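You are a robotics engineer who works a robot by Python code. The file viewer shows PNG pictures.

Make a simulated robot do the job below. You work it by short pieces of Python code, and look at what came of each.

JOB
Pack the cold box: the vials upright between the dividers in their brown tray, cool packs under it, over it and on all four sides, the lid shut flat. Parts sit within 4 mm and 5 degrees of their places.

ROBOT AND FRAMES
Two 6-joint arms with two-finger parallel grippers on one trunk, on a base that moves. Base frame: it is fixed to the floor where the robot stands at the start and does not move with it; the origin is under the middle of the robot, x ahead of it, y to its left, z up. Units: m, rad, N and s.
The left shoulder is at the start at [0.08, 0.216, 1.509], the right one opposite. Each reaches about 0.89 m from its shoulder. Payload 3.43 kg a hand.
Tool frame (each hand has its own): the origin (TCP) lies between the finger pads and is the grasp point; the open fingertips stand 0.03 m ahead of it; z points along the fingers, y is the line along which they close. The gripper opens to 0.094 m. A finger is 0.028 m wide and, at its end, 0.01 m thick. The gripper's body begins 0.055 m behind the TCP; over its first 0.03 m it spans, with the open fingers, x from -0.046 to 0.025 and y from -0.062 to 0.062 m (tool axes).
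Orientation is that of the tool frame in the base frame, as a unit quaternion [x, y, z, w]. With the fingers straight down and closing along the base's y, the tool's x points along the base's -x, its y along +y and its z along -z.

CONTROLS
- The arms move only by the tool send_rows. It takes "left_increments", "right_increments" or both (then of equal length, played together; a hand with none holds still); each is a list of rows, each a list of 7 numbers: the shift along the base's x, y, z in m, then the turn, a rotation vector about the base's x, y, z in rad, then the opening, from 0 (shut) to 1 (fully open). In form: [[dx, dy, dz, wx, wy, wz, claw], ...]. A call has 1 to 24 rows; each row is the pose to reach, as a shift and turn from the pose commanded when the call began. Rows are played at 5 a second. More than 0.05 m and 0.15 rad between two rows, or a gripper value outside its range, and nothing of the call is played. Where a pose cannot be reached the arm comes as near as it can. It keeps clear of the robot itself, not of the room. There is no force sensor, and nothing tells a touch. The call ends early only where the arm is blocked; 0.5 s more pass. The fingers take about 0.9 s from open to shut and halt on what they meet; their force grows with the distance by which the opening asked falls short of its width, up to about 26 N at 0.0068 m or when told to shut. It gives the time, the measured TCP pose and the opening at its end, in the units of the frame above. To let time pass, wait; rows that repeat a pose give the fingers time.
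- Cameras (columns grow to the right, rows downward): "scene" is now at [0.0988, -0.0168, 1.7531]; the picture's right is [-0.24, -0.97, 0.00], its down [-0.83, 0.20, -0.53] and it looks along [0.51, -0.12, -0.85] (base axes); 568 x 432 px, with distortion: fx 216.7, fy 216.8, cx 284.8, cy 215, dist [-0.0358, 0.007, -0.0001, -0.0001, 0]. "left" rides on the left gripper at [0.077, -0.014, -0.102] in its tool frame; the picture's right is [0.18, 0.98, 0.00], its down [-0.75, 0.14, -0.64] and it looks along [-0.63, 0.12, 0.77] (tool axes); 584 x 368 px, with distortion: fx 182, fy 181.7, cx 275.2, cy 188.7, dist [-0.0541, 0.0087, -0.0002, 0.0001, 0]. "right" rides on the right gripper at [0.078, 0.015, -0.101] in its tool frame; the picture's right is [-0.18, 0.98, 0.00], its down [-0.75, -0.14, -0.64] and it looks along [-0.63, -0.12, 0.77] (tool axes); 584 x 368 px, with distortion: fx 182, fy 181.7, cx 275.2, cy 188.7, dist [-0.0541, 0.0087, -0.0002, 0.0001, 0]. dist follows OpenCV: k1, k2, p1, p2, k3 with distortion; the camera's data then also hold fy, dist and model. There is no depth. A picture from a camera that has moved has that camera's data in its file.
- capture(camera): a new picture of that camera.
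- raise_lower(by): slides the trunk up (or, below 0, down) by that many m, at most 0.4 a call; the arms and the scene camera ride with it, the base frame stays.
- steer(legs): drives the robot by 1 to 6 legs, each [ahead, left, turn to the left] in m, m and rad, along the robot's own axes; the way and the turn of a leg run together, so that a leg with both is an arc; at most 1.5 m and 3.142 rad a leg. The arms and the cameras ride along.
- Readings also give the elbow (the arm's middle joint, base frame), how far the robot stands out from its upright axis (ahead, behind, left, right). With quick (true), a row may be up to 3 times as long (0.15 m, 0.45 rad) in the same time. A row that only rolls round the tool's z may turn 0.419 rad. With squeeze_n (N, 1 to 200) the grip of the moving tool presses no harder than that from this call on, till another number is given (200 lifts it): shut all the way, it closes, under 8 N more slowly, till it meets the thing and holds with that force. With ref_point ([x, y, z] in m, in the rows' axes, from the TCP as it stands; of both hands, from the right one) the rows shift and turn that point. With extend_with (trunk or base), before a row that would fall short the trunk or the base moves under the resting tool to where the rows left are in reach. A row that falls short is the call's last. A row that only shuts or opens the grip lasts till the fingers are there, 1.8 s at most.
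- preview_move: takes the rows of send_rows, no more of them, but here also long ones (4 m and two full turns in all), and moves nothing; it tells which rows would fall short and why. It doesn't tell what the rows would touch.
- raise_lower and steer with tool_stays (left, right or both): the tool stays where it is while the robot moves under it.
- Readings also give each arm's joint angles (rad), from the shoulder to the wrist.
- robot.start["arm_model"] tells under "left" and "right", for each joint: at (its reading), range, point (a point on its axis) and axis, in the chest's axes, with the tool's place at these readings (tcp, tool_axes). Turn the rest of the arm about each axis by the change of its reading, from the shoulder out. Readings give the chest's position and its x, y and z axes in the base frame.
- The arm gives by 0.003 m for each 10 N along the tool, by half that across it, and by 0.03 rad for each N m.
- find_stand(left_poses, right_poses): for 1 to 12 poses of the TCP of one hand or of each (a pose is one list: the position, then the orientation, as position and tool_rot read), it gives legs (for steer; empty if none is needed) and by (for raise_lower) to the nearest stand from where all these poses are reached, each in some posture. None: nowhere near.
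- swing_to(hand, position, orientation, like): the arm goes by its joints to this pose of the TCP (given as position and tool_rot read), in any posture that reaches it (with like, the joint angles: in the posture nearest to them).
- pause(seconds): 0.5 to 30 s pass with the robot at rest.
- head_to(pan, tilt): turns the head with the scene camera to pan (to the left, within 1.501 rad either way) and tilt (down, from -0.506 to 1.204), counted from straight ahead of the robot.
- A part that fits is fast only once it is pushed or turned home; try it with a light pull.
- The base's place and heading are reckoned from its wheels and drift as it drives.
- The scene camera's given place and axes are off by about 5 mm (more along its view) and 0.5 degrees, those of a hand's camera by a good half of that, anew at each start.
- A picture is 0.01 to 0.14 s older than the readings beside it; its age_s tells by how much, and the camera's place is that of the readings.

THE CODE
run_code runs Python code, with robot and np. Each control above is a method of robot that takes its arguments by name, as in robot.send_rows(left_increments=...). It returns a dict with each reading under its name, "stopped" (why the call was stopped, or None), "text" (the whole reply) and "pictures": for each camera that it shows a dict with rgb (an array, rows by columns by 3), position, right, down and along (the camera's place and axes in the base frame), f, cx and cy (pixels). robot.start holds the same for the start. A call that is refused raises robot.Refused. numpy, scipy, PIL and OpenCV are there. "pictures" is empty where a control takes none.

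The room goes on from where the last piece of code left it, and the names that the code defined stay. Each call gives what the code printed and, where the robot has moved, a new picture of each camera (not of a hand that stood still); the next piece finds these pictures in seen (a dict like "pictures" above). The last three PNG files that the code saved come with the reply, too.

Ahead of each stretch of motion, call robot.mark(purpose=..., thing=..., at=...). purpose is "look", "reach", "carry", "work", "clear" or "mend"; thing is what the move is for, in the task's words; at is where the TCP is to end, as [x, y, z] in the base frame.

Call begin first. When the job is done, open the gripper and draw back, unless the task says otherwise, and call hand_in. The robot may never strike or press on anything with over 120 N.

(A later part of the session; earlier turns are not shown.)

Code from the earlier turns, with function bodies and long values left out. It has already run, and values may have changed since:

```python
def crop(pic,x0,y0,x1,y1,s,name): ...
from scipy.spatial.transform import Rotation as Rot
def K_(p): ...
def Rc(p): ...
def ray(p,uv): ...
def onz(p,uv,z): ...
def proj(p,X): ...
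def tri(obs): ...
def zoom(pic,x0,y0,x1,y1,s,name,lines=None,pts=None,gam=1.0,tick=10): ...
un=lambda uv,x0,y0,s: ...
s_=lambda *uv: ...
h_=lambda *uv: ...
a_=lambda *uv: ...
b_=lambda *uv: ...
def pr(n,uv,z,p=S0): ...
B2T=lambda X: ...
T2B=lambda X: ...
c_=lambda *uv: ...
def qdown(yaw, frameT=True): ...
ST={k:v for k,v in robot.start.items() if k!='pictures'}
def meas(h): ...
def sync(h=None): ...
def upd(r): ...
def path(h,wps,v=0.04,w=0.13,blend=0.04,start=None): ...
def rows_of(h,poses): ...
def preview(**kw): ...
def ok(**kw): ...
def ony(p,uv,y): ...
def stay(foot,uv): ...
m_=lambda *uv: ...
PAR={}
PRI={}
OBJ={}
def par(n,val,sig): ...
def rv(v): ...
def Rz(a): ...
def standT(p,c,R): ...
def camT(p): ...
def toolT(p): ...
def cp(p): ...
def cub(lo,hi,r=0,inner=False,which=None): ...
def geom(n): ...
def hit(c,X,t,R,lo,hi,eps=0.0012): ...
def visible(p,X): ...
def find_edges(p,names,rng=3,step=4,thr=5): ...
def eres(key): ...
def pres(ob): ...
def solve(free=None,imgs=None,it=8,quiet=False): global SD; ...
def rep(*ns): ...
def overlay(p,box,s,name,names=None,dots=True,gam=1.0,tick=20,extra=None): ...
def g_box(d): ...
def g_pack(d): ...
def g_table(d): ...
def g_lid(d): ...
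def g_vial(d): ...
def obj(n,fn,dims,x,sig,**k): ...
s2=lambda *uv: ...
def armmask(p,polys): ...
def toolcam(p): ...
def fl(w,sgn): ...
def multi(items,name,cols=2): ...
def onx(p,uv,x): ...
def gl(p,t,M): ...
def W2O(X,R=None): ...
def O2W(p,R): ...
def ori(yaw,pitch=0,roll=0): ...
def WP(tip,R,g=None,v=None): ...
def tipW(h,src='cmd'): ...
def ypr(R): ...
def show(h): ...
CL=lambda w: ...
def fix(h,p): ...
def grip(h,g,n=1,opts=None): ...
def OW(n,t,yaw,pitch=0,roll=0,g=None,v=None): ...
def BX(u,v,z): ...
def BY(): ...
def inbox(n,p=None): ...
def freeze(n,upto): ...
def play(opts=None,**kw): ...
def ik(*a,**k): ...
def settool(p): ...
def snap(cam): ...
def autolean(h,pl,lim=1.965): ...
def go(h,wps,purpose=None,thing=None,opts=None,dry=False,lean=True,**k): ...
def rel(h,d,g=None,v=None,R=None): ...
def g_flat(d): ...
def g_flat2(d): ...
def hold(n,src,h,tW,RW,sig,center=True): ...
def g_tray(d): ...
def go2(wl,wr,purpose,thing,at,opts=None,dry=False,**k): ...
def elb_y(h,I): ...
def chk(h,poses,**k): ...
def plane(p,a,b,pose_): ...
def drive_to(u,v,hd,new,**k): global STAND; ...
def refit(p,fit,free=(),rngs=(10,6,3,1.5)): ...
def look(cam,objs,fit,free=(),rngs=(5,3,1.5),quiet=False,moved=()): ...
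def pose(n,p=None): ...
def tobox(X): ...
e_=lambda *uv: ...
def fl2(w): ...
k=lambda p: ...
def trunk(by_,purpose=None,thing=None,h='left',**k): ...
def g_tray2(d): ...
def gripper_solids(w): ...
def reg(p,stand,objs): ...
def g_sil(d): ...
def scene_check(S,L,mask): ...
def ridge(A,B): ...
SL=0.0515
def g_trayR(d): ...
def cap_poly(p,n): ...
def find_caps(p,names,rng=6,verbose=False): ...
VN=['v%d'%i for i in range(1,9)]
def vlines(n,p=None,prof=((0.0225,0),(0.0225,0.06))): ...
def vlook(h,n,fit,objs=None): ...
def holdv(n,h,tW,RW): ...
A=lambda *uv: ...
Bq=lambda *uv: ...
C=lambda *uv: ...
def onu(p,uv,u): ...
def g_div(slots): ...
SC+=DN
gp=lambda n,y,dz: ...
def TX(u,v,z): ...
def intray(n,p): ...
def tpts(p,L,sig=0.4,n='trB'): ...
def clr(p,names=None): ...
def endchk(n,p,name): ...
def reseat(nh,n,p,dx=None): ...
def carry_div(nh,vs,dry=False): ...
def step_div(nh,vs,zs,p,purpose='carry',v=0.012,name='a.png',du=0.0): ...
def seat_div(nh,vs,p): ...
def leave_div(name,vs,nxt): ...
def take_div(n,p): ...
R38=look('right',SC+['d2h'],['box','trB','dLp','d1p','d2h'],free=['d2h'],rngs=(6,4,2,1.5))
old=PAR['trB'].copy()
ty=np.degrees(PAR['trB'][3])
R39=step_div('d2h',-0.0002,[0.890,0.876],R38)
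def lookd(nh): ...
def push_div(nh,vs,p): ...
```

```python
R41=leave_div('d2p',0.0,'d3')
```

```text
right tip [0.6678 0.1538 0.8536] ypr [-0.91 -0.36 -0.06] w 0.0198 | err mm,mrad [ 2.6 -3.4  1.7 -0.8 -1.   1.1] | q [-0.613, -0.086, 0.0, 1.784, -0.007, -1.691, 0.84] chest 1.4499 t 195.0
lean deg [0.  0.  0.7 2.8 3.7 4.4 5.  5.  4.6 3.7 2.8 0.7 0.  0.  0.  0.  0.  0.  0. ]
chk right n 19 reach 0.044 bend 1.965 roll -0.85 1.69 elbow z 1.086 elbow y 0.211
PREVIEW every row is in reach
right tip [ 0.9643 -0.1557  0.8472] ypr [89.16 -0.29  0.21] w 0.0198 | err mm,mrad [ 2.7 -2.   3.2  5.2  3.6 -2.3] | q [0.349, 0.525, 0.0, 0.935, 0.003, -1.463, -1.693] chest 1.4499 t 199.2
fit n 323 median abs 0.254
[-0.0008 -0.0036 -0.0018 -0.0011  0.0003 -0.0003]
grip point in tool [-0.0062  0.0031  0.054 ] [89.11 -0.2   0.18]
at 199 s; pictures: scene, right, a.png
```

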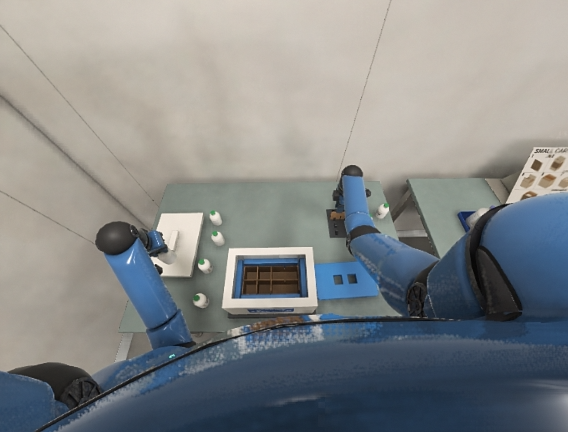

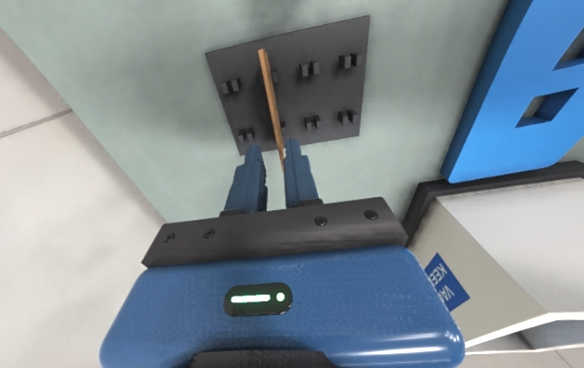

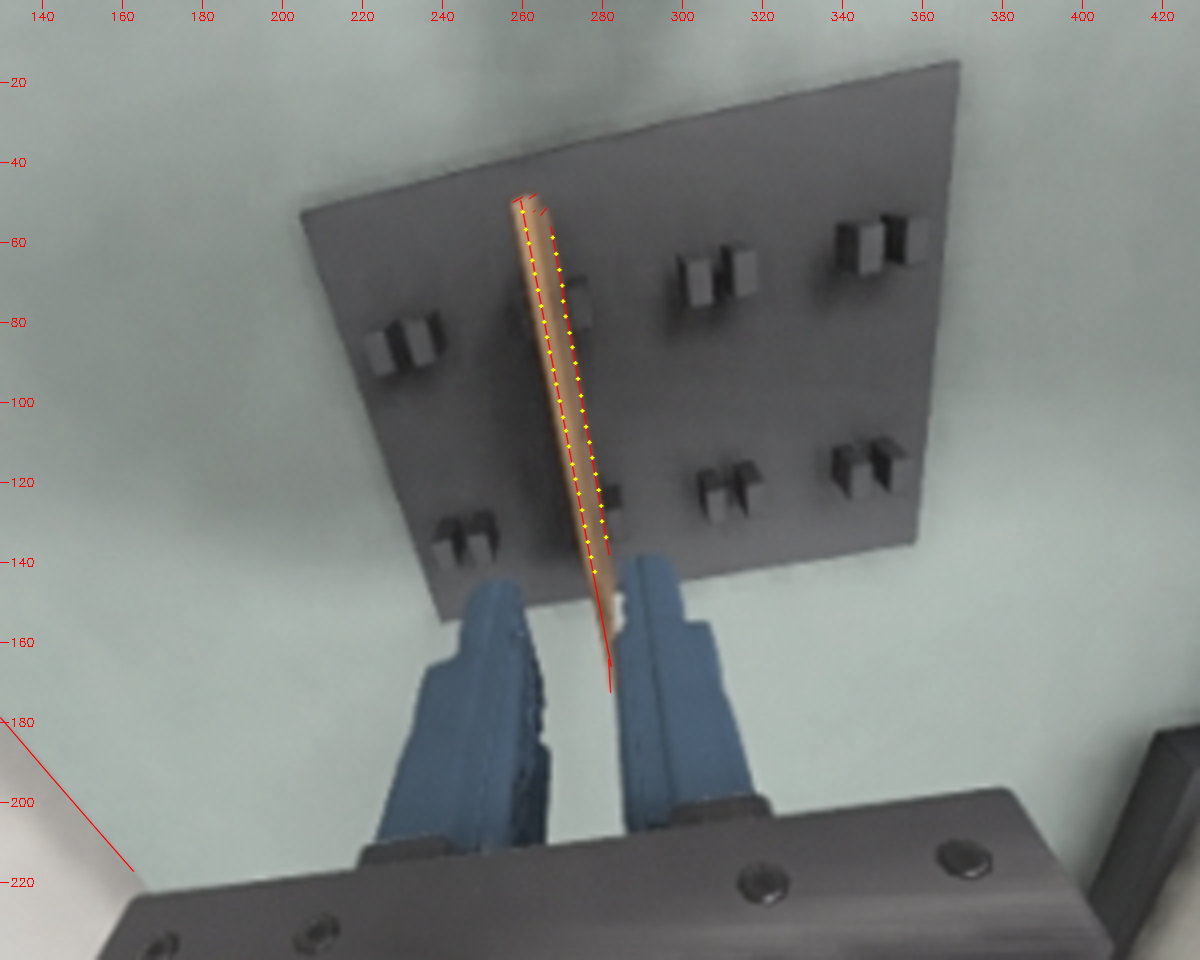

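```python
R42=take_div('d3',R41)
```

```text
fix right [ 3.1 -6.3  2. ] [-0.18 -0.2   0.18]
chk right n 4 reach 0.022 bend 1.424 roll 1.69 1.7 elbow z 1.157 elbow y 0.291
PREVIEW every row is in reach
right tip [ 0.963  -0.1513  0.8066] ypr [89.66 -0.19 -0.13] w 0.0198 | err mm,mrad [ 1.5  2.5  0.6  3.2 -2.4  6.6] | q [0.339, 0.56, 0.0, 0.742, 0.003, -1.297, -1.691] chest 1.4499 t 200.3
right tip [ 0.9629 -0.1511  0.8054] ypr [89.66 -0.19 -0.13] w 0.0017 | err mm,mrad [ 1.3  2.6 -0.6  3.2 -2.4  6.6] | q [0.339, 0.557, 0.0, 0.745, 0.003, -1.299, -1.691] chest 1.4499 t 201.5
d3h [0.026  0.     0.0796]
fit n 198 median abs 0.129
d3h [ 0.026  -0.0006  0.0788 -0.0021 -0.0012  0.001 ] sd mm [2.  0.2 1.9 3.3 3.2 9.8]
in hand by vision [ 0.0285 -0.0026  0.0767] [-0.0042  0.0003  0.0077]
[[245.   32.6]
 [239.   34.1]
 [251.1  34.3]
 [252.7  41.9]
 [257.7  41.7]
 [269.2 117.7]]
at 202 s; pictures: scene, right, a.png, b.png
```

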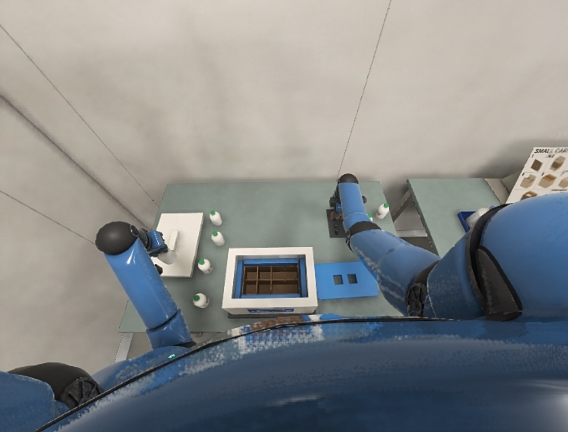

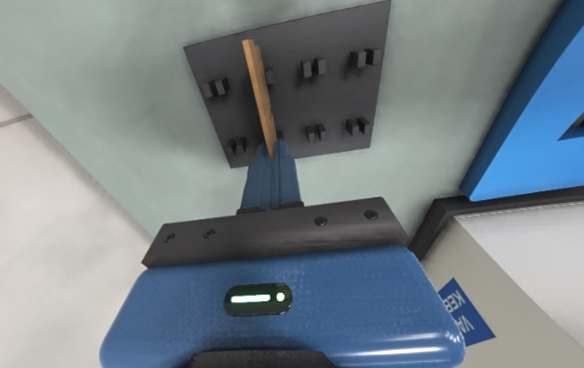

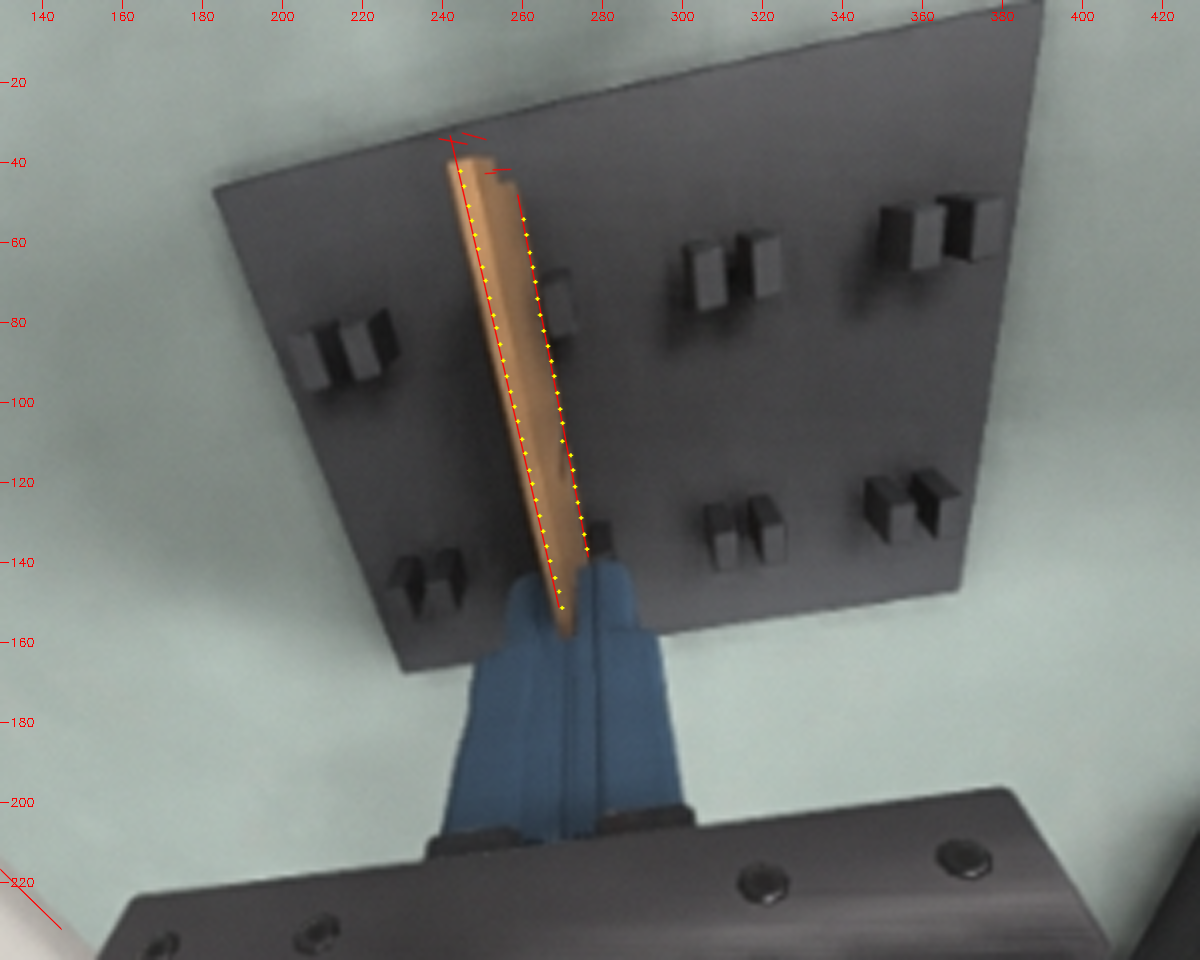

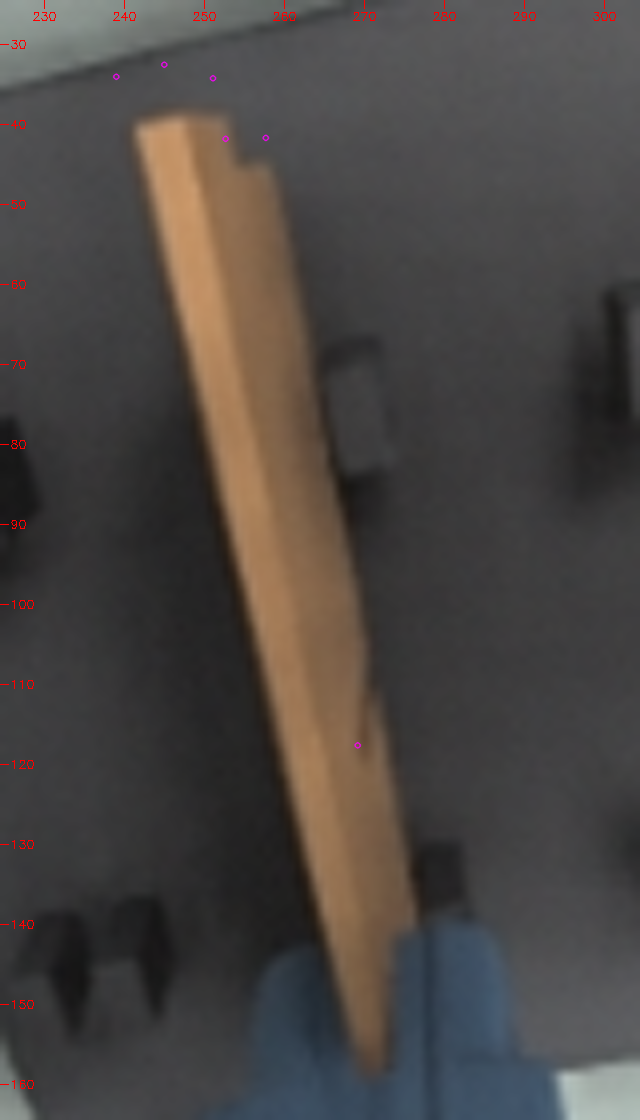

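```python
PAR['d3h'][0]=0.0263; PAR['d3h'][2]=0.0780; PAR['d3h'][5]=0.003; PRI['d3h'][0][:]=PAR['d3h']
carry_div('d3h',-SL)
R43=look('right',SC+['d3h'],['box','trB','dLp','d1p','d2p','d3h'],free=['d3h'],rngs=(6,4,2,1.5))
rep('d3h');intray('d3h',R43);print(PAR['im%d'%R43['id']])
overlay(R43,(130,0,450,270),4,'a.png',dots=True,gam=0.6); endchk('d3h',R43,'b.png')
```

```text
lean deg [ 0.   0.   0.   0.   1.6  3.6  5.6  7.6  9.6 11.2 12.1 12.8 13.8 14.  13.5 12.8 10.8  8.8  6.8  1.6]
chk right n 20 reach 0.029 bend 1.965 roll -0.74 1.69 elbow z 1.086 elbow y 0.213
PREVIEW every row is in reach
right tip [0.6645 0.1108 0.9482] ypr [-0.93 -1.28  0.68] w 0.0017 | err mm,mrad [ 0.2  3.9  0.1 -5.8  1.5  1.8] | q [-0.522, -0.147, 0.0, 2.143, -0.007, -1.972, 0.747] chest 1.4499 t 206.1
fit n 658 median abs 0.287
d3h [ 0.0263 -0.0005  0.0781 -0.0016 -0.0005  0.0029] sd mm [0.4 0.2 1.  2.4 2.3 4. ]
d3h in tray [-0.0023 -0.0444  0.8981] ypr [-90.04   0.72   0.88]
[ 0.002  -0.0028 -0.0021  0.003  -0.0027  0.0013]
[[247.   38.5]
 [241.2  39.9]
 [252.5  38.9]
 [254.1  46.2]
 [258.6  45. ]
 [270.  119.8]]
at 206 s; pictures: scene, right, a.png, b.png
```

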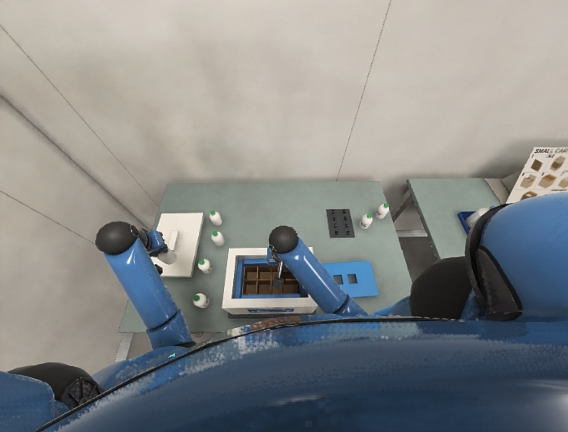

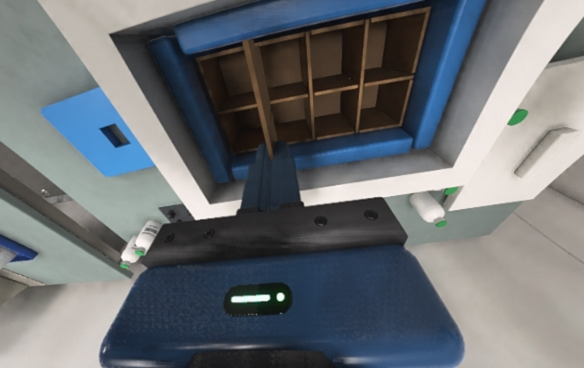

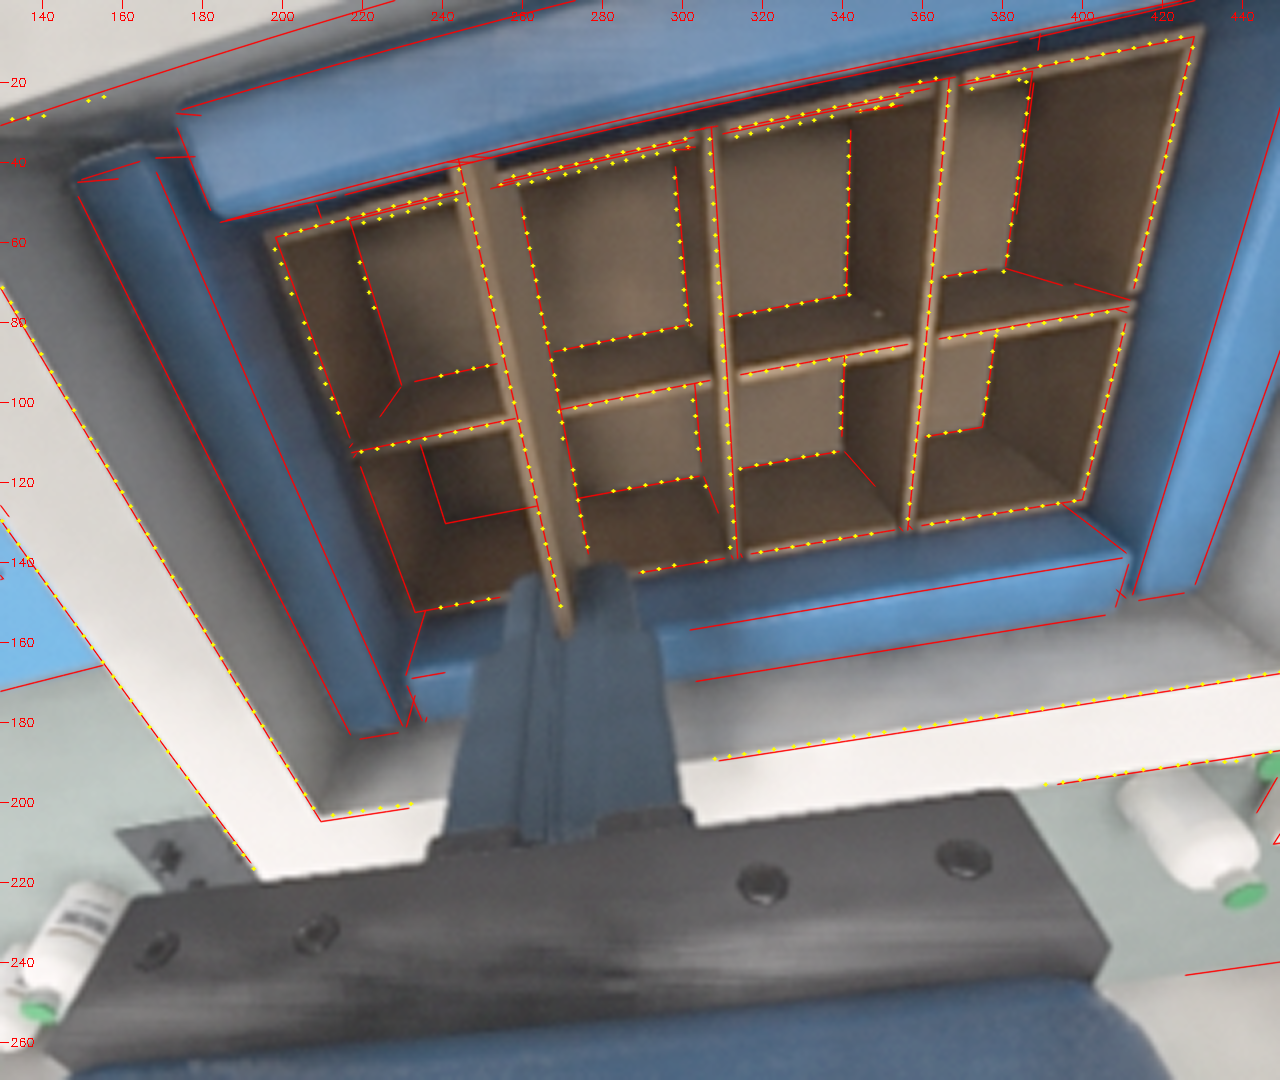

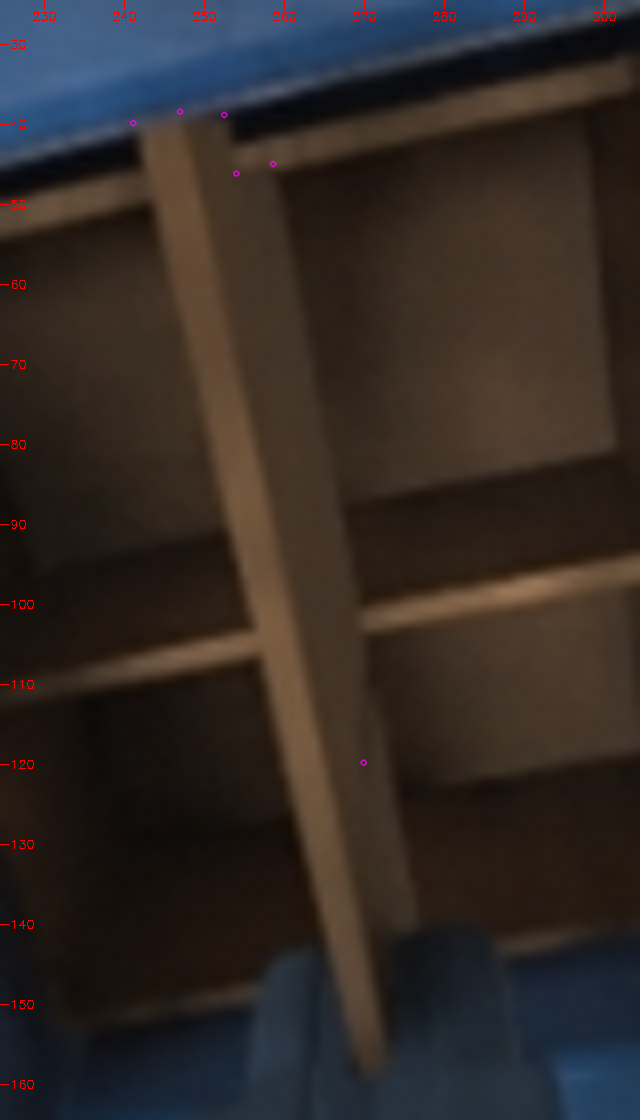

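```python
def upd_tray(p,extra=(),quiet=False):
    global ty
    old=PAR['trB'].copy(); names=[k for k in ('dLp','d1p','d2p','d3p') if k in SC]
    loc={k:(Rz(-old[3])@(PAR[k][:3]-np.r_[old[:2],0])) for k in names}
    for n_ in ['trB']+names:
        freeze(n_,p['id']); PRI[n_]=(PAR[n_].copy(),np.array([.002,.002,.0003,.01,0,0]))
    refit(p,['box','trB']+names+list(extra),free=['trB']+names+list(extra),rngs=(2,1.5))
    ty=np.degrees(PAR['trB'][3])
    for k in names:
        x,a=intray(k,p)
        if k=='dLp': PAR[k][:3]=TX(x[0],loc[k][1],x[2])
        else: PAR[k][:3]=TX(0,x[1],x[2])
    print('tray moved',np.round(1000*(PAR['trB']-old),1)); inbox('trB')
upd_tray(R43,['d3h']); intray('d3h',R43)
R44=step_div('d3h',-SL-0.0002,[0.890,0.876],R43)
```

```text
fit n 627 median abs 0.127
dLp in tray [0.0004 0.0003 0.8026] ypr [-0.1  0.   0. ]
d1p in tray [-0.      0.0519  0.8032] ypr [-90.16   0.     0.  ]
d2p in tray [-0.0007 -0.0003  0.8032] ypr [-90.01   0.     0.  ]
tray moved [ 0.2 -0.9  0.4  1.5  0.   0. ]
trB in box [0.0006 0.001  0.7996] ypr [-0.54  0.    0.  ]
d3h in tray [-0.0023 -0.044   0.898 ] ypr [-90.06   0.74   1.09]
fix right [-3.5  5.3 -1.4] [ 0.06  0.1  -0.3 ]
chk right n 4 reach 0.274 bend 1.964 roll -0.75 -0.73 elbow z 1.086 elbow y 0.224
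PREVIEW every row is in reach
right tip [0.6656 0.1039 0.9258] ypr [-0.93 -0.43  0.19] w 0.0017 | err mm,mrad [ 1.6 -1.3  1.6  3.7 -4.7 -0.2] | q [-0.497, -0.161, 0.0, 2.082, -0.002, -1.913, 0.726] chest 1.4499 t 207.2
fit n 640 median abs 0.158
d3h [ 0.0263 -0.0005  0.0781 -0.0015 -0.0004  0.0028] sd mm [0.4 0.2 1.  2.5 2.4 4. ]
d3h in tray [-0.0009 -0.051   0.8751] ypr [-90.11   0.34   0.2 ]
[ 0.0012 -0.0033 -0.0021  0.0013  0.0014  0.0034]
at 207 s; pictures: scene, right, a.png
```

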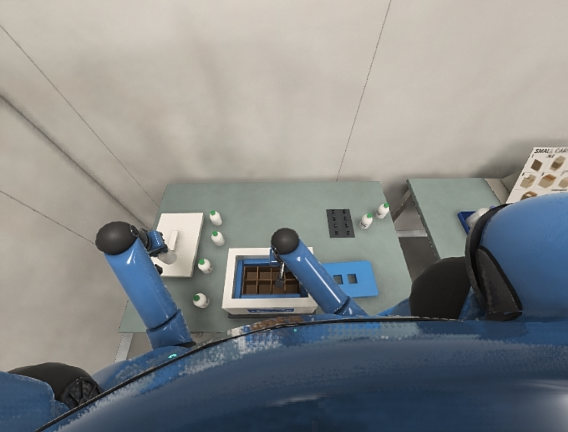

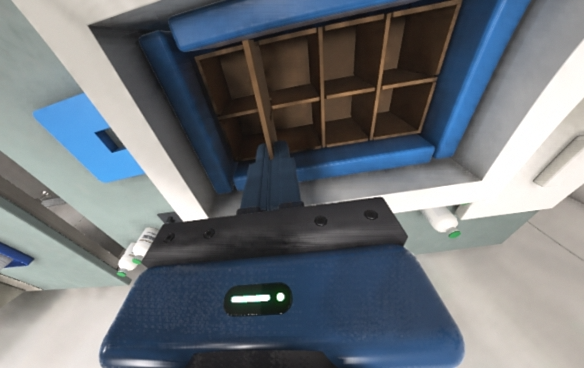

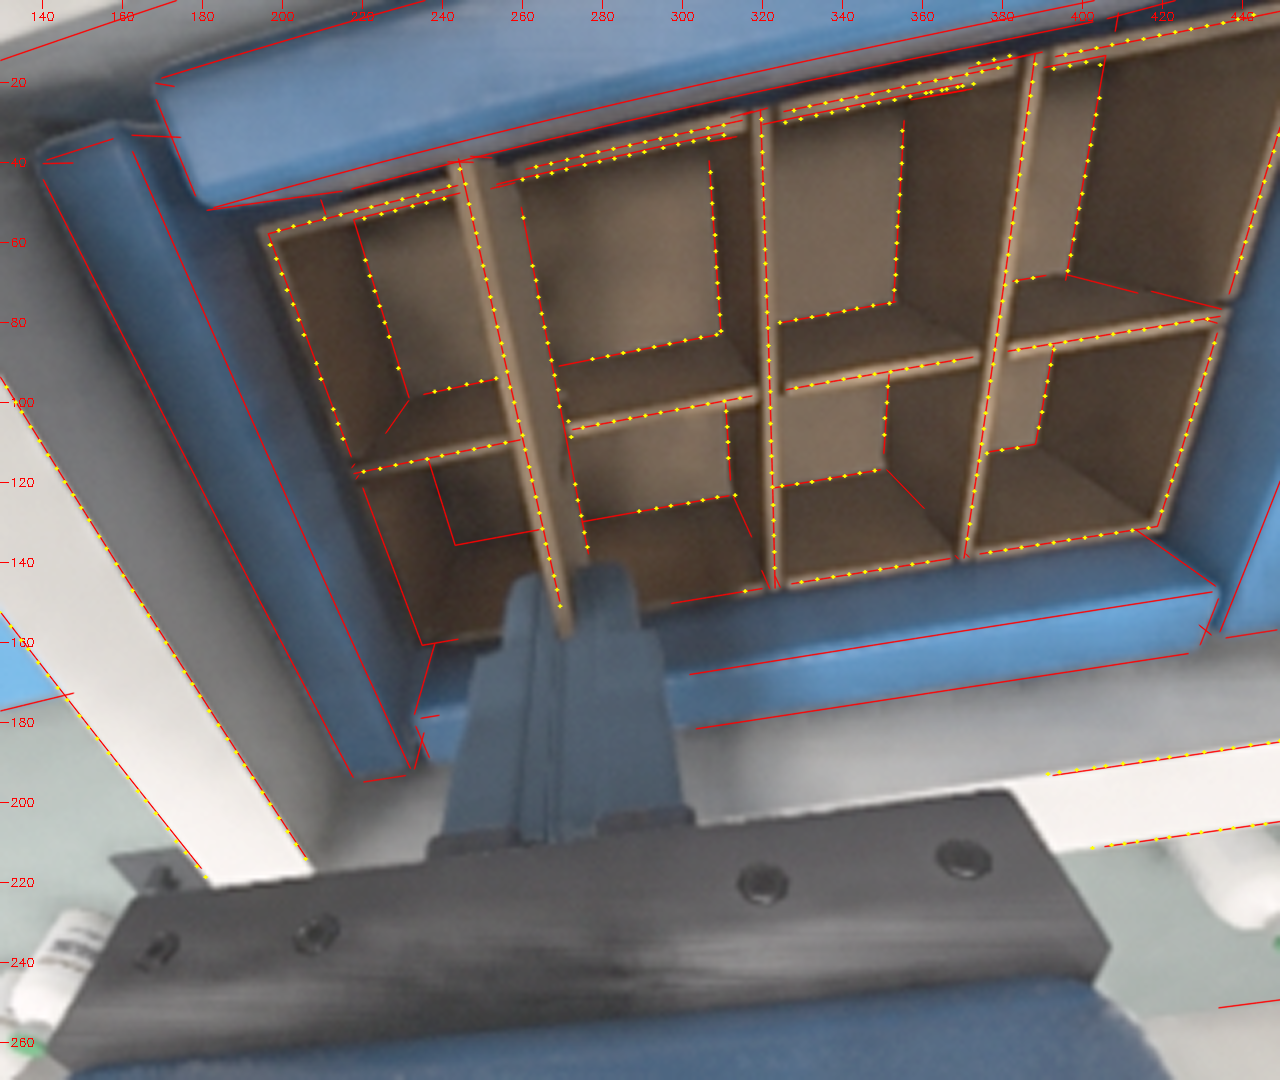

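```python
def push_div(nh,vs,p,du0=0.001):
    x,a=intray(nh,p); q=p
    for z_ in (0.843,0.820,0.8020):
        d_=np.array([0.0002-x[0],vs-x[1],0])*(0.8 if z_>0.81 else 0); d_[2]=z_-x[2]
        if z_>0.84: d_[0]+=du0
        go('right',[rel('right',d_,v=0.009)],'work','short divider')
        q,x,a=lookd(nh)
        if z_>0.81 and (abs(x[2]-z_)>0.003 or abs(x[0])>0.0014 or abs(x[1]-vs)>0.0015): print('CHECK'); break
    overlay(q,(130,0,450,270),4,'a.png',dots=True,gam=0.6); zoom(q,215,20,305,165,7,'b.png',gam=0.5); return q
R45=push_div('d3h',-SL,R44,0.0006)
```

```text
d3h in tray [-0.0009 -0.051   0.8751] ypr [-90.11   0.34   0.2 ]
chk right n 5 reach 0.25 bend 1.899 roll -0.73 -0.73 elbow z 1.086 elbow y 0.226
PREVIEW every row is in reach
right tip [0.667  0.1041 0.8944] ypr [-0.93 -0.43  0.19] w 0.0017 | err mm,mrad [ 1.5 -0.6  2.4  3.7 -4.7 -0.2] | q [-0.492, -0.175, 0.0, 1.997, -0.002, -1.813, 0.721] chest 1.4499 t 208.5
fit n 659 median abs 0.194
d3h [ 0.0263 -0.0006  0.0782 -0.0008  0.0013  0.0027] sd mm [0.4 0.2 1.  2.5 2.5 4. ]
d3h in tray [ 0.0007 -0.0516  0.8442] ypr [-90.16   0.35   0.35]
chk right n 4 reach 0.231 bend 1.797 roll -0.73 -0.73 elbow z 1.087 elbow y 0.229
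PREVIEW every row is in reach
right tip [0.6689 0.1062 0.8681] ypr [-0.93 -0.43  0.19] w 0.0017 | err mm,mrad [ 3.8  1.4  0.3  3.7 -4.7 -0.2] | q [-0.497, -0.178, 0.0, 1.922, -0.002, -1.735, 0.726] chest 1.4499 t 209.7
fit n 643 median abs 0.231
d3h [ 0.0263 -0.0004  0.0782 -0.001  -0.0003  0.0027] sd mm [0.4 0.2 1.  2.6 3.  4. ]
d3h in tray [ 0.0006 -0.051   0.8186] ypr [-90.14   0.56   0.41]
chk right n 2 reach 0.219 bend 1.709 roll -0.73 -0.73 elbow z 1.087 elbow y 0.229
PREVIEW every row is in reach
right tip [0.6692 0.1058 0.8548] ypr [-0.93 -0.43  0.19] w 0.0017 | err mm,mrad [ 4.1  1.   3.5  3.7 -4.7 -0.2] | q [-0.496, -0.176, 0.0, 1.873, -0.002, -1.689, 0.724] chest 1.45 t 210.4
fit n 617 median abs 0.217
d3h [ 0.0263 -0.0005  0.0781 -0.0014  0.0005  0.0028] sd mm [0.4 0.2 1.  2.6 2.5 4. ]
d3h in tray [ 0.0009 -0.0512  0.8037] ypr [-90.16   0.41   0.37]
at 210 s; pictures: scene, right, a.png, b.png
```

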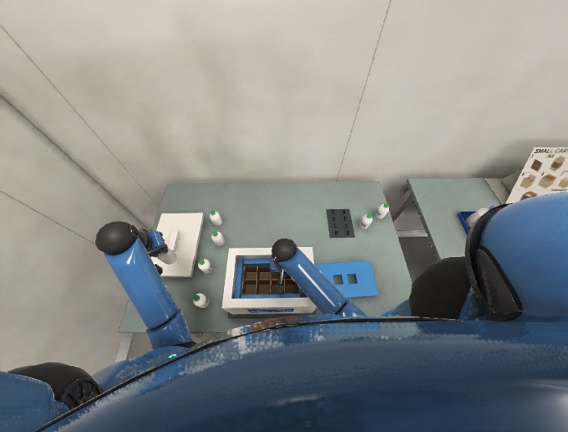

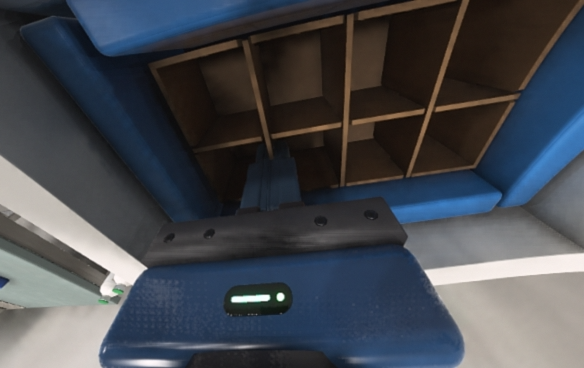

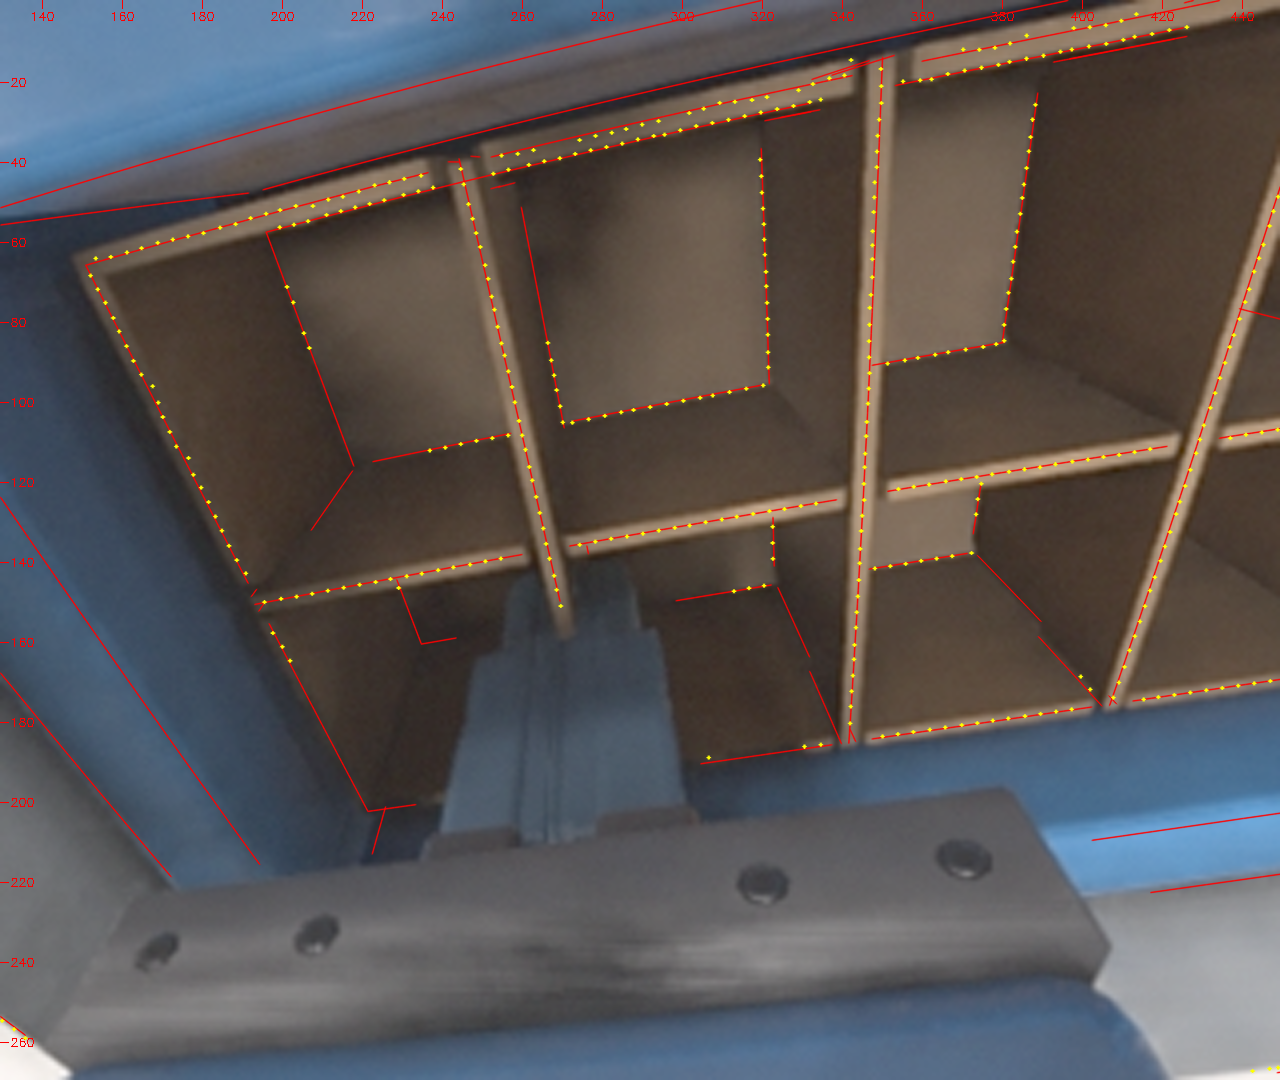

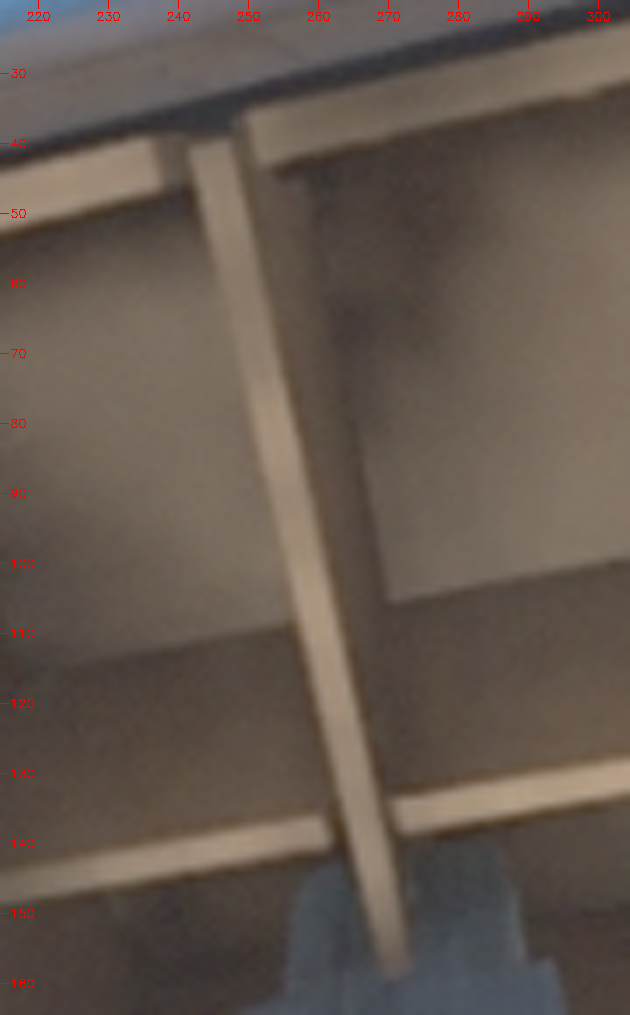

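```python
bx_,by_,bh_=ST['robot x, y, heading']
SH={h_:O2W(np.array([bx_,by_,0])+Rz(bh_)@np.array([0.0797,s_*0.2156,0]),Rot.identity())[0][:2] for h_,s_ in (('left',1),('right',-1))}; print(SH)
CU=0.0258; CV=[0.0773,0.0258,-0.0258,-0.0773]
def rch(h,tip,R,cz=None):
    w_=WP(tip,R); i_=ik(h,w_[0],w_[1],cz=cz); return 'r%.3f b%.2f az%.2f ey%.3f roll%.2f'%(i_['reach'],i_['bend'],i_['az'],elb_y(h,[i_]),i_['roll'])
for cz in (1.45,1.505):
  print('chest',cz)
  for h_,vs in (('left',CV[:3]),('right',CV[2:])):
    for v_ in vs:
        for u_ in (CU,-CU):
            c_=TX(u_,v_,0); az=np.degrees(np.arctan2(*(c_[:2]-SH[h_])[::-1]))
            for yw in (0,round(az)):
                print(h_,v_,u_,yw,' | '.join(rch(h_,c_+[0,0,z_],ori(yw,-14),cz) for z_ in (0.886,0.96,1.033)))
  for n_,h_ in [(k,'left') for k in ('v2','v3','v4','v5','v6')]+[('v7','right'),('v8','right')]:
    c_=PAR[n_][:3].copy(); az=np.degrees(np.arctan2(*(c_[:2]-SH[h_])[::-1])); print(n_,np.round(c_,3),round(az),' | '.join(rch(h_,np.r_[c_[:2],z_],ori(az,-14),cz) for z_ in (0.833,0.87,0.95,1.03)))
rep('v1h'); print(OBJ['v1h']['R0'],VN)
```

```text
241 roll0.39
left 0.0773 -0.0258 -21 r0.280 b1.49 az-0.59 ey0.269 roll0.00 | r0.340 b1.74 az-0.59 ey0.261 roll0.00 | r0.391 b2.01 az-0.59 ey0.241 roll0.00
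left 0.0258 0.0258 0 r0.235 b1.56 az-0.76 ey0.229 roll0.53 | r0.287 b1.80 az-0.76 ey0.219 roll0.50 | r0.331 b2.05 az-0.76 ey0.195 roll0.46
left 0.0258 0.0258 -26 r0.239 b1.53 az-0.67 ey0.233 roll0.00 | r0.292 b1.77 az-0.67 ey0.223 roll0.00 | r0.337 b2.02 az-0.67 ey0.201 roll0.00
left 0.0258 -0.0258 0 r0.262 b1.56 az-0.86 ey0.264 roll0.63 | r0.318 b1.80 az-0.86 ey0.253 roll0.59 | r0.367 b2.06 az-0.86 ey0.225 roll0.55
left 0.0258 -0.0258 -30 r0.268 b1.51 az-0.75 ey0.266 roll0.01 | r0.325 b1.75 az-0.75 ey0.255 roll0.01 | r0.374 b2.02 az-0.75 ey0.231 roll0.01
left -0.0258 0.0258 0 r0.215 b1.58 az-0.89 ey0.209 roll0.66 | r0.265 b1.81 az-0.89 ey0.197 roll0.63 | r0.306 b2.05 az-0.89 ey0.171 roll0.58
left -0.0258 0.0258 -33 r0.223 b1.53 az-0.80 ey0.217 roll0.01 | r0.273 b1.77 az-0.80 ey0.206 roll0.01 | r0.316 b2.01 az-0.80 ey0.182 roll0.01
left -0.0258 -0.0258 0 r0.241 b1.60 az-1.01 ey0.241 roll0.77 | r0.294 b1.83 az-1.01 ey0.228 roll0.73 | r0.339 b2.08 az-1.01 ey0.199 roll0.68
left -0.0258 -0.0258 -38 r0.250 b1.52 az-0.88 ey0.250 roll0.00 | r0.305 b1.76 az-0.88 ey0.238 roll0.00 | r0.351 b2.02 az-0.88 ey0.211 roll0.00
right -0.0258 0.0258 0 r0.253 b1.62 az0.71 ey0.247 roll-0.90 | r0.308 b1.85 az0.71 ey0.237 roll-0.85 | r0.354 b2.11 az0.71 ey0.214 roll-0.79
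right -0.0258 0.0258 45 r0.265 b1.51 az0.56 ey0.252 roll0.01 | r0.321 b1.75 az0.56 ey0.244 roll0.01 | r0.370 b2.02 az0.56 ey0.225 roll0.01
right -0.0258 -0.0258 0 r0.269 b1.64 az0.88 ey0.274 roll-1.07 | r0.327 b1.88 az0.88 ey0.264 roll-1.02 | r0.376 b2.14 az0.88 ey0.235 roll-0.95
right -0.0258 -0.0258 52 r0.284 b1.49 az0.70 ey0.281 roll-0.01 | r0.344 b1.73 az0.70 ey0.273 roll-0.01 | r0.396 b2.01 az0.70 ey0.250 roll-0.01
right -0.0773 0.0258 0 r0.277 b1.57 az0.58 ey0.264 roll-0.78 | r0.335 b1.81 az0.58 ey0.257 roll-0.74 | r0.386 b2.08 az0.58 ey0.237 roll-0.68
right -0.0773 0.0258 37 r0.284 b1.49 az0.43 ey0.259 roll0.00 | r0.344 b1.73 az0.43 ey0.253 roll0.00 | r0.397 b2.01 az0.43 ey0.238 roll0.00
right -0.0773 -0.0258 0 r0.294 b1.57 az0.77 ey0.299 roll-0.97 | r0.355 b1.81 az0.77 ey0.291 roll-0.92 | r0.410 b2.09 az0.77 ey0.267 roll-0.85
right -0.0773 -0.0258 45 r0.304 b1.44 az0.56 ey0.291 roll0.01 | r0.367 b1.69 az0.56 ey0.287 roll0.01 | r0.425 b1.97 az0.56 ey0.268 roll0.01
v2 [0.962 0.428 0.75 ] 9 r0.003 b0.93 az-0.07 ey0.197 roll0.00 | r0.023 b1.16 az-0.07 ey0.199 roll0.00 | r0.062 b1.45 az-0.07 ey0.200 roll0.00 | r0.093 b1.68 az-0.07 ey0.199 roll0.00
v3 [0.853 0.403 0.75 ] 8 r0.090 b1.29 az-0.08 ey0.204 roll0.00 | r0.114 b1.41 az-0.08 ey0.205 roll0.00 | r0.159 b1.65 az-0.08 ey0.205 roll0.00 | r0.196 b1.88 az-0.08 ey0.203 roll0.00
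v4 [0.724 0.439 0.75 ] 16 r0.175 b1.36 az0.06 ey0.217 roll0.00 | r0.202 b1.48 az0.06 ey0.216 roll0.00 | r0.257 b1.73 az0.06 ey0.217 roll0.00 | r0.303 b2.00 az0.06 ey0.219 roll0.00
v5 [0.578 0.609 0.75 ] 50 r0.194 b1.36 az0.66 ey0.203 roll-0.00 | r0.223 b1.48 az0.66 ey0.202 roll-0.00 | r0.281 b1.74 az0.66 ey0.210 roll-0.00 | r0.330 b2.01 az0.66 ey0.233 roll-0.00
v6 [0.583 0.435 0.75 ] 23 r0.249 b1.30 az0.19 ey0.193 roll0.00 | r0.282 b1.41 az0.19 ey0.193 roll0.00 | r0.350 b1.67 az0.19 ey0.193 roll0.00 | r0.411 b1.98 az0.19 ey0.201 roll0.00
v7 [ 0.926 -0.294  0.75 ] -23 r0.076 b1.26 az-0.63 ey0.305 roll-0.00 | r0.099 b1.38 az-0.63 ey0.302 roll0.00 | r0.143 b1.63 az-0.63 ey0.305 roll0.00 | r0.179 b1.85 az-0.63 ey0.317 roll0.00
v8 [ 0.982 -0.39   0.75 ] -30 r0.001 b0.91 az-0.73 ey0.407 roll0.00 | r0.022 b1.15 az-0.73 ey0.386 roll0.00 | r0.061 b1.45 az-0.73 ey0.377 roll0.00 | r0.091 b1.67 az-0.73 ey0.382 roll0.00
chest 1.505
left 0.0773 0.0258 0 r0.205 b1.37 az-0.60 ey0.239 roll0.39 | r0.264 b1.60 az-0.60 ey0.238 roll0.37 | r0.316 b1.84 az-0.60 ey0.227 roll0.34
left 0.0773 0.0258 -18 r0.207 b1.35 az-0.53 ey0.239 roll0.00 | r0.266 b1.58 az-0.53 ey0.238 roll0.00 | r0.318 b1.83 az-0.53 ey0.228 roll0.00
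left 0.0773 -0.0258 0 r0.231 b1.35 az-0.68 ey0.271 roll0.47 | r0.293 b1.58 az-0.68 ey0.271 roll0.45 | r0.350 b1.83 az-0.68 ey0.259 roll0.42
left 0.0773 -0.0258 -21 r0.234 b1.32 az-0.59 ey0.267 roll0.00 | r0.296 b1.55 az-0.59 ey0.268 roll0.00 | r0.353 b1.80 az-0.59 ey0.258 roll0.00
left 0.0258 0.0258 0 r0.192 b1.39 az-0.76 ey0.229 roll0.55 | r0.249 b1.62 az-0.76 ey0.228 roll0.52 | r0.299 b1.86 az-0.76 ey0.215 roll0.49
left 0.0258 0.0258 -26 r0.196 b1.36 az-0.67 ey0.233 roll0.00 | r0.254 b1.59 az-0.67 ey0.232 roll0.00 | r0.304 b1.83 az-0.67 ey0.218 roll0.00
left 0.0258 -0.0258 0 r0.217 b1.39 az-0.86 ey0.264 roll0.66 | r0.277 b1.62 az-0.86 ey0.263 roll0.62 | r0.331 b1.86 az-0.86 ey0.248 roll0.58
left 0.0258 -0.0258 -30 r0.222 b1.34 az-0.75 ey0.265 roll0.01 | r0.283 b1.57 az-0.75 ey0.265 roll0.01 | r0.338 b1.82 az-0.75 ey0.251 roll0.01
left -0.0258 0.0258 0 r0.174 b1.41 az-0.89 ey0.209 roll0.69 | r0.228 b1.64 az-0.89 ey0.207 roll0.65 | r0.276 b1.87 az-0.89 ey0.192 roll0.62
left -0.0258 0.0258 -33 r0.181 b1.36 az-0.80 ey0.217 roll0.01 | r0.236 b1.59 az-0.80 ey0.216 roll0.01 | r0.285 b1.83 az-0.80 ey0.202 roll0.01
left -0.0258 -0.0258 0 r0.198 b1.43 az-1.01 ey0.241 roll0.80 | r0.256 b1.66 az-1.01 ey0.239 roll0.76 | r0.306 b1.89 az-1.01 ey0.222 roll0.72
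left -0.0258 -0.0258 -38 r0.207 b1.35 az-0.88 ey0.250 roll0.00 | r0.265 b1.58 az-0.88 ey0.248 roll0.00 | r0.317 b1.83 az-0.88 ey0.233 roll0.00
right -0.0258 0.0258 0 r0.209 b1.45 az0.71 ey0.247 roll-0.94 | r0.268 b1.68 az0.71 ey0.246 roll-0.89 | r0.320 b1.91 az0.71 ey0.233 roll-0.84
right -0.0258 0.0258 45 r0.220 b1.34 az0.56 ey0.251 roll0.01 | r0.280 b1.57 az0.56 ey0.251 roll0.01 | r0.334 b1.82 az0.56 ey0.240 roll0.01
right -0.0258 -0.0258 0 r0.224 b1.47 az0.88 ey0.273 roll-1.11 | r0.284 b1.70 az0.88 ey0.272 roll-1.06 | r0.340 b1.94 az0.88 ey0.258 roll-1.00
right -0.0258 -0.0258 52 r0.237 b1.31 az0.70 ey0.280 roll-0.01 | r0.300 b1.55 az0.70 ey0.280 roll-0.01 | r0.358 b1.80 az0.70 ey0.269 roll-0.01
right -0.0773 0.0258 0 r0.230 b1.40 az0.58 ey0.263 roll-0.81 | r0.292 b1.63 az0.58 ey0.263 roll-0.77 | r0.348 b1.87 az0.58 ey0.253 roll-0.72
right -0.0773 0.0258 37 r0.237 b1.31 az0.43 ey0.258 roll0.00 | r0.300 b1.54 az0.43 ey0.258 roll0.00 | r0.358 b1.80 az0.43 ey0.250 roll0.00
right -0.0773 -0.0258 0 r0.246 b1.41 az0.77 ey0.297 roll-1.00 | r0.310 b1.63 az0.77 ey0.299 roll-0.96 | r0.370 b1.88 az0.77 ey0.287 roll-0.90
right -0.0773 -0.0258 45 r0.255 b1.27 az0.56 ey0.289 roll0.01 | r0.321 b1.50 az0.56 ey0.291 roll0.01 | r0.382 b1.75 az0.56 ey0.283 roll0.01
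v2 [0.962 0.428 0.75 ] 9 r-0.030 b0.77 az-0.07 ey0.197 roll0.00 | r-0.008 b0.81 az-0.07 ey0.196 roll0.00 | r0.036 b1.26 az-0.07 ey0.199 roll0.00 | r0.073 b1.52 az-0.07 ey0.200 roll0.00
v3 [0.853 0.403 0.75 ] 8 r0.053 b1.09 az-0.08 ey0.203 roll0.00 | r0.078 b1.22 az-0.08 ey0.205 roll0.00 | r0.129 b1.49 az-0.08 ey0.205 roll0.00 | r0.172 b1.72 az-0.08 ey0.204 roll0.00
v4 [0.724 0.439 0.75 ] 16 r0.131 b1.19 az0.06 ey0.216 roll0.00 | r0.161 b1.31 az0.06 ey0.217 roll0.00 | r0.220 b1.56 az0.06 ey0.217 roll0.00 | r0.273 b1.81 az0.06 ey0.218 roll0.00
v5 [0.578 0.609 0.75 ] 50 r0.150 b1.19 az0.66 ey0.208 roll-0.00 | r0.180 b1.31 az0.66 ey0.204 roll-0.00 | r0.242 b1.56 az0.66 ey0.203 roll-0.00 | r0.298 b1.82 az0.66 ey0.215 roll-0.00
v6 [0.583 0.435 0.75 ] 23 r0.199 b1.14 az0.19 ey0.195 roll0.00 | r0.233 b1.25 az0.19 ey0.193 roll0.00 | r0.304 b1.49 az0.19 ey0.193 roll0.00 | r0.370 b1.76 az0.19 ey0.195 roll0.00
v7 [ 0.926 -0.294  0.75 ] -23 r0.039 b1.05 az-0.63 ey0.316 roll0.00 | r0.064 b1.20 az-0.63 ey0.308 roll0.00 | r0.114 b1.46 az-0.63 ey0.302 roll0.00 | r0.155 b1.70 az-0.63 ey0.309 roll0.00
v8 [ 0.982 -0.39   0.75 ] -30 r-0.031 b0.77 az-0.73 ey0.407 roll0.00 | r-0.009 b0.81 az-0.73 ey0.413 roll0.00 | r0.035 b1.26 az-0.73 ey0.381 roll0.00 | r0.071 b1.52 az-0.73 ey0.378 roll0.00
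v1h [0.0202 0.     0.1108 0.     0.     0.    ] sd mm [0.]
[[-0.9703  0.     -0.2419]
 [ 0.      1.     -0.    ]
 [ 0.2419 -0.     -0.9703]] ['v2', 'v3', 'v4', 'v5', 'v6', 'v7', 'v8']
at 210 s; pictures: none, as the robot has not moved
```

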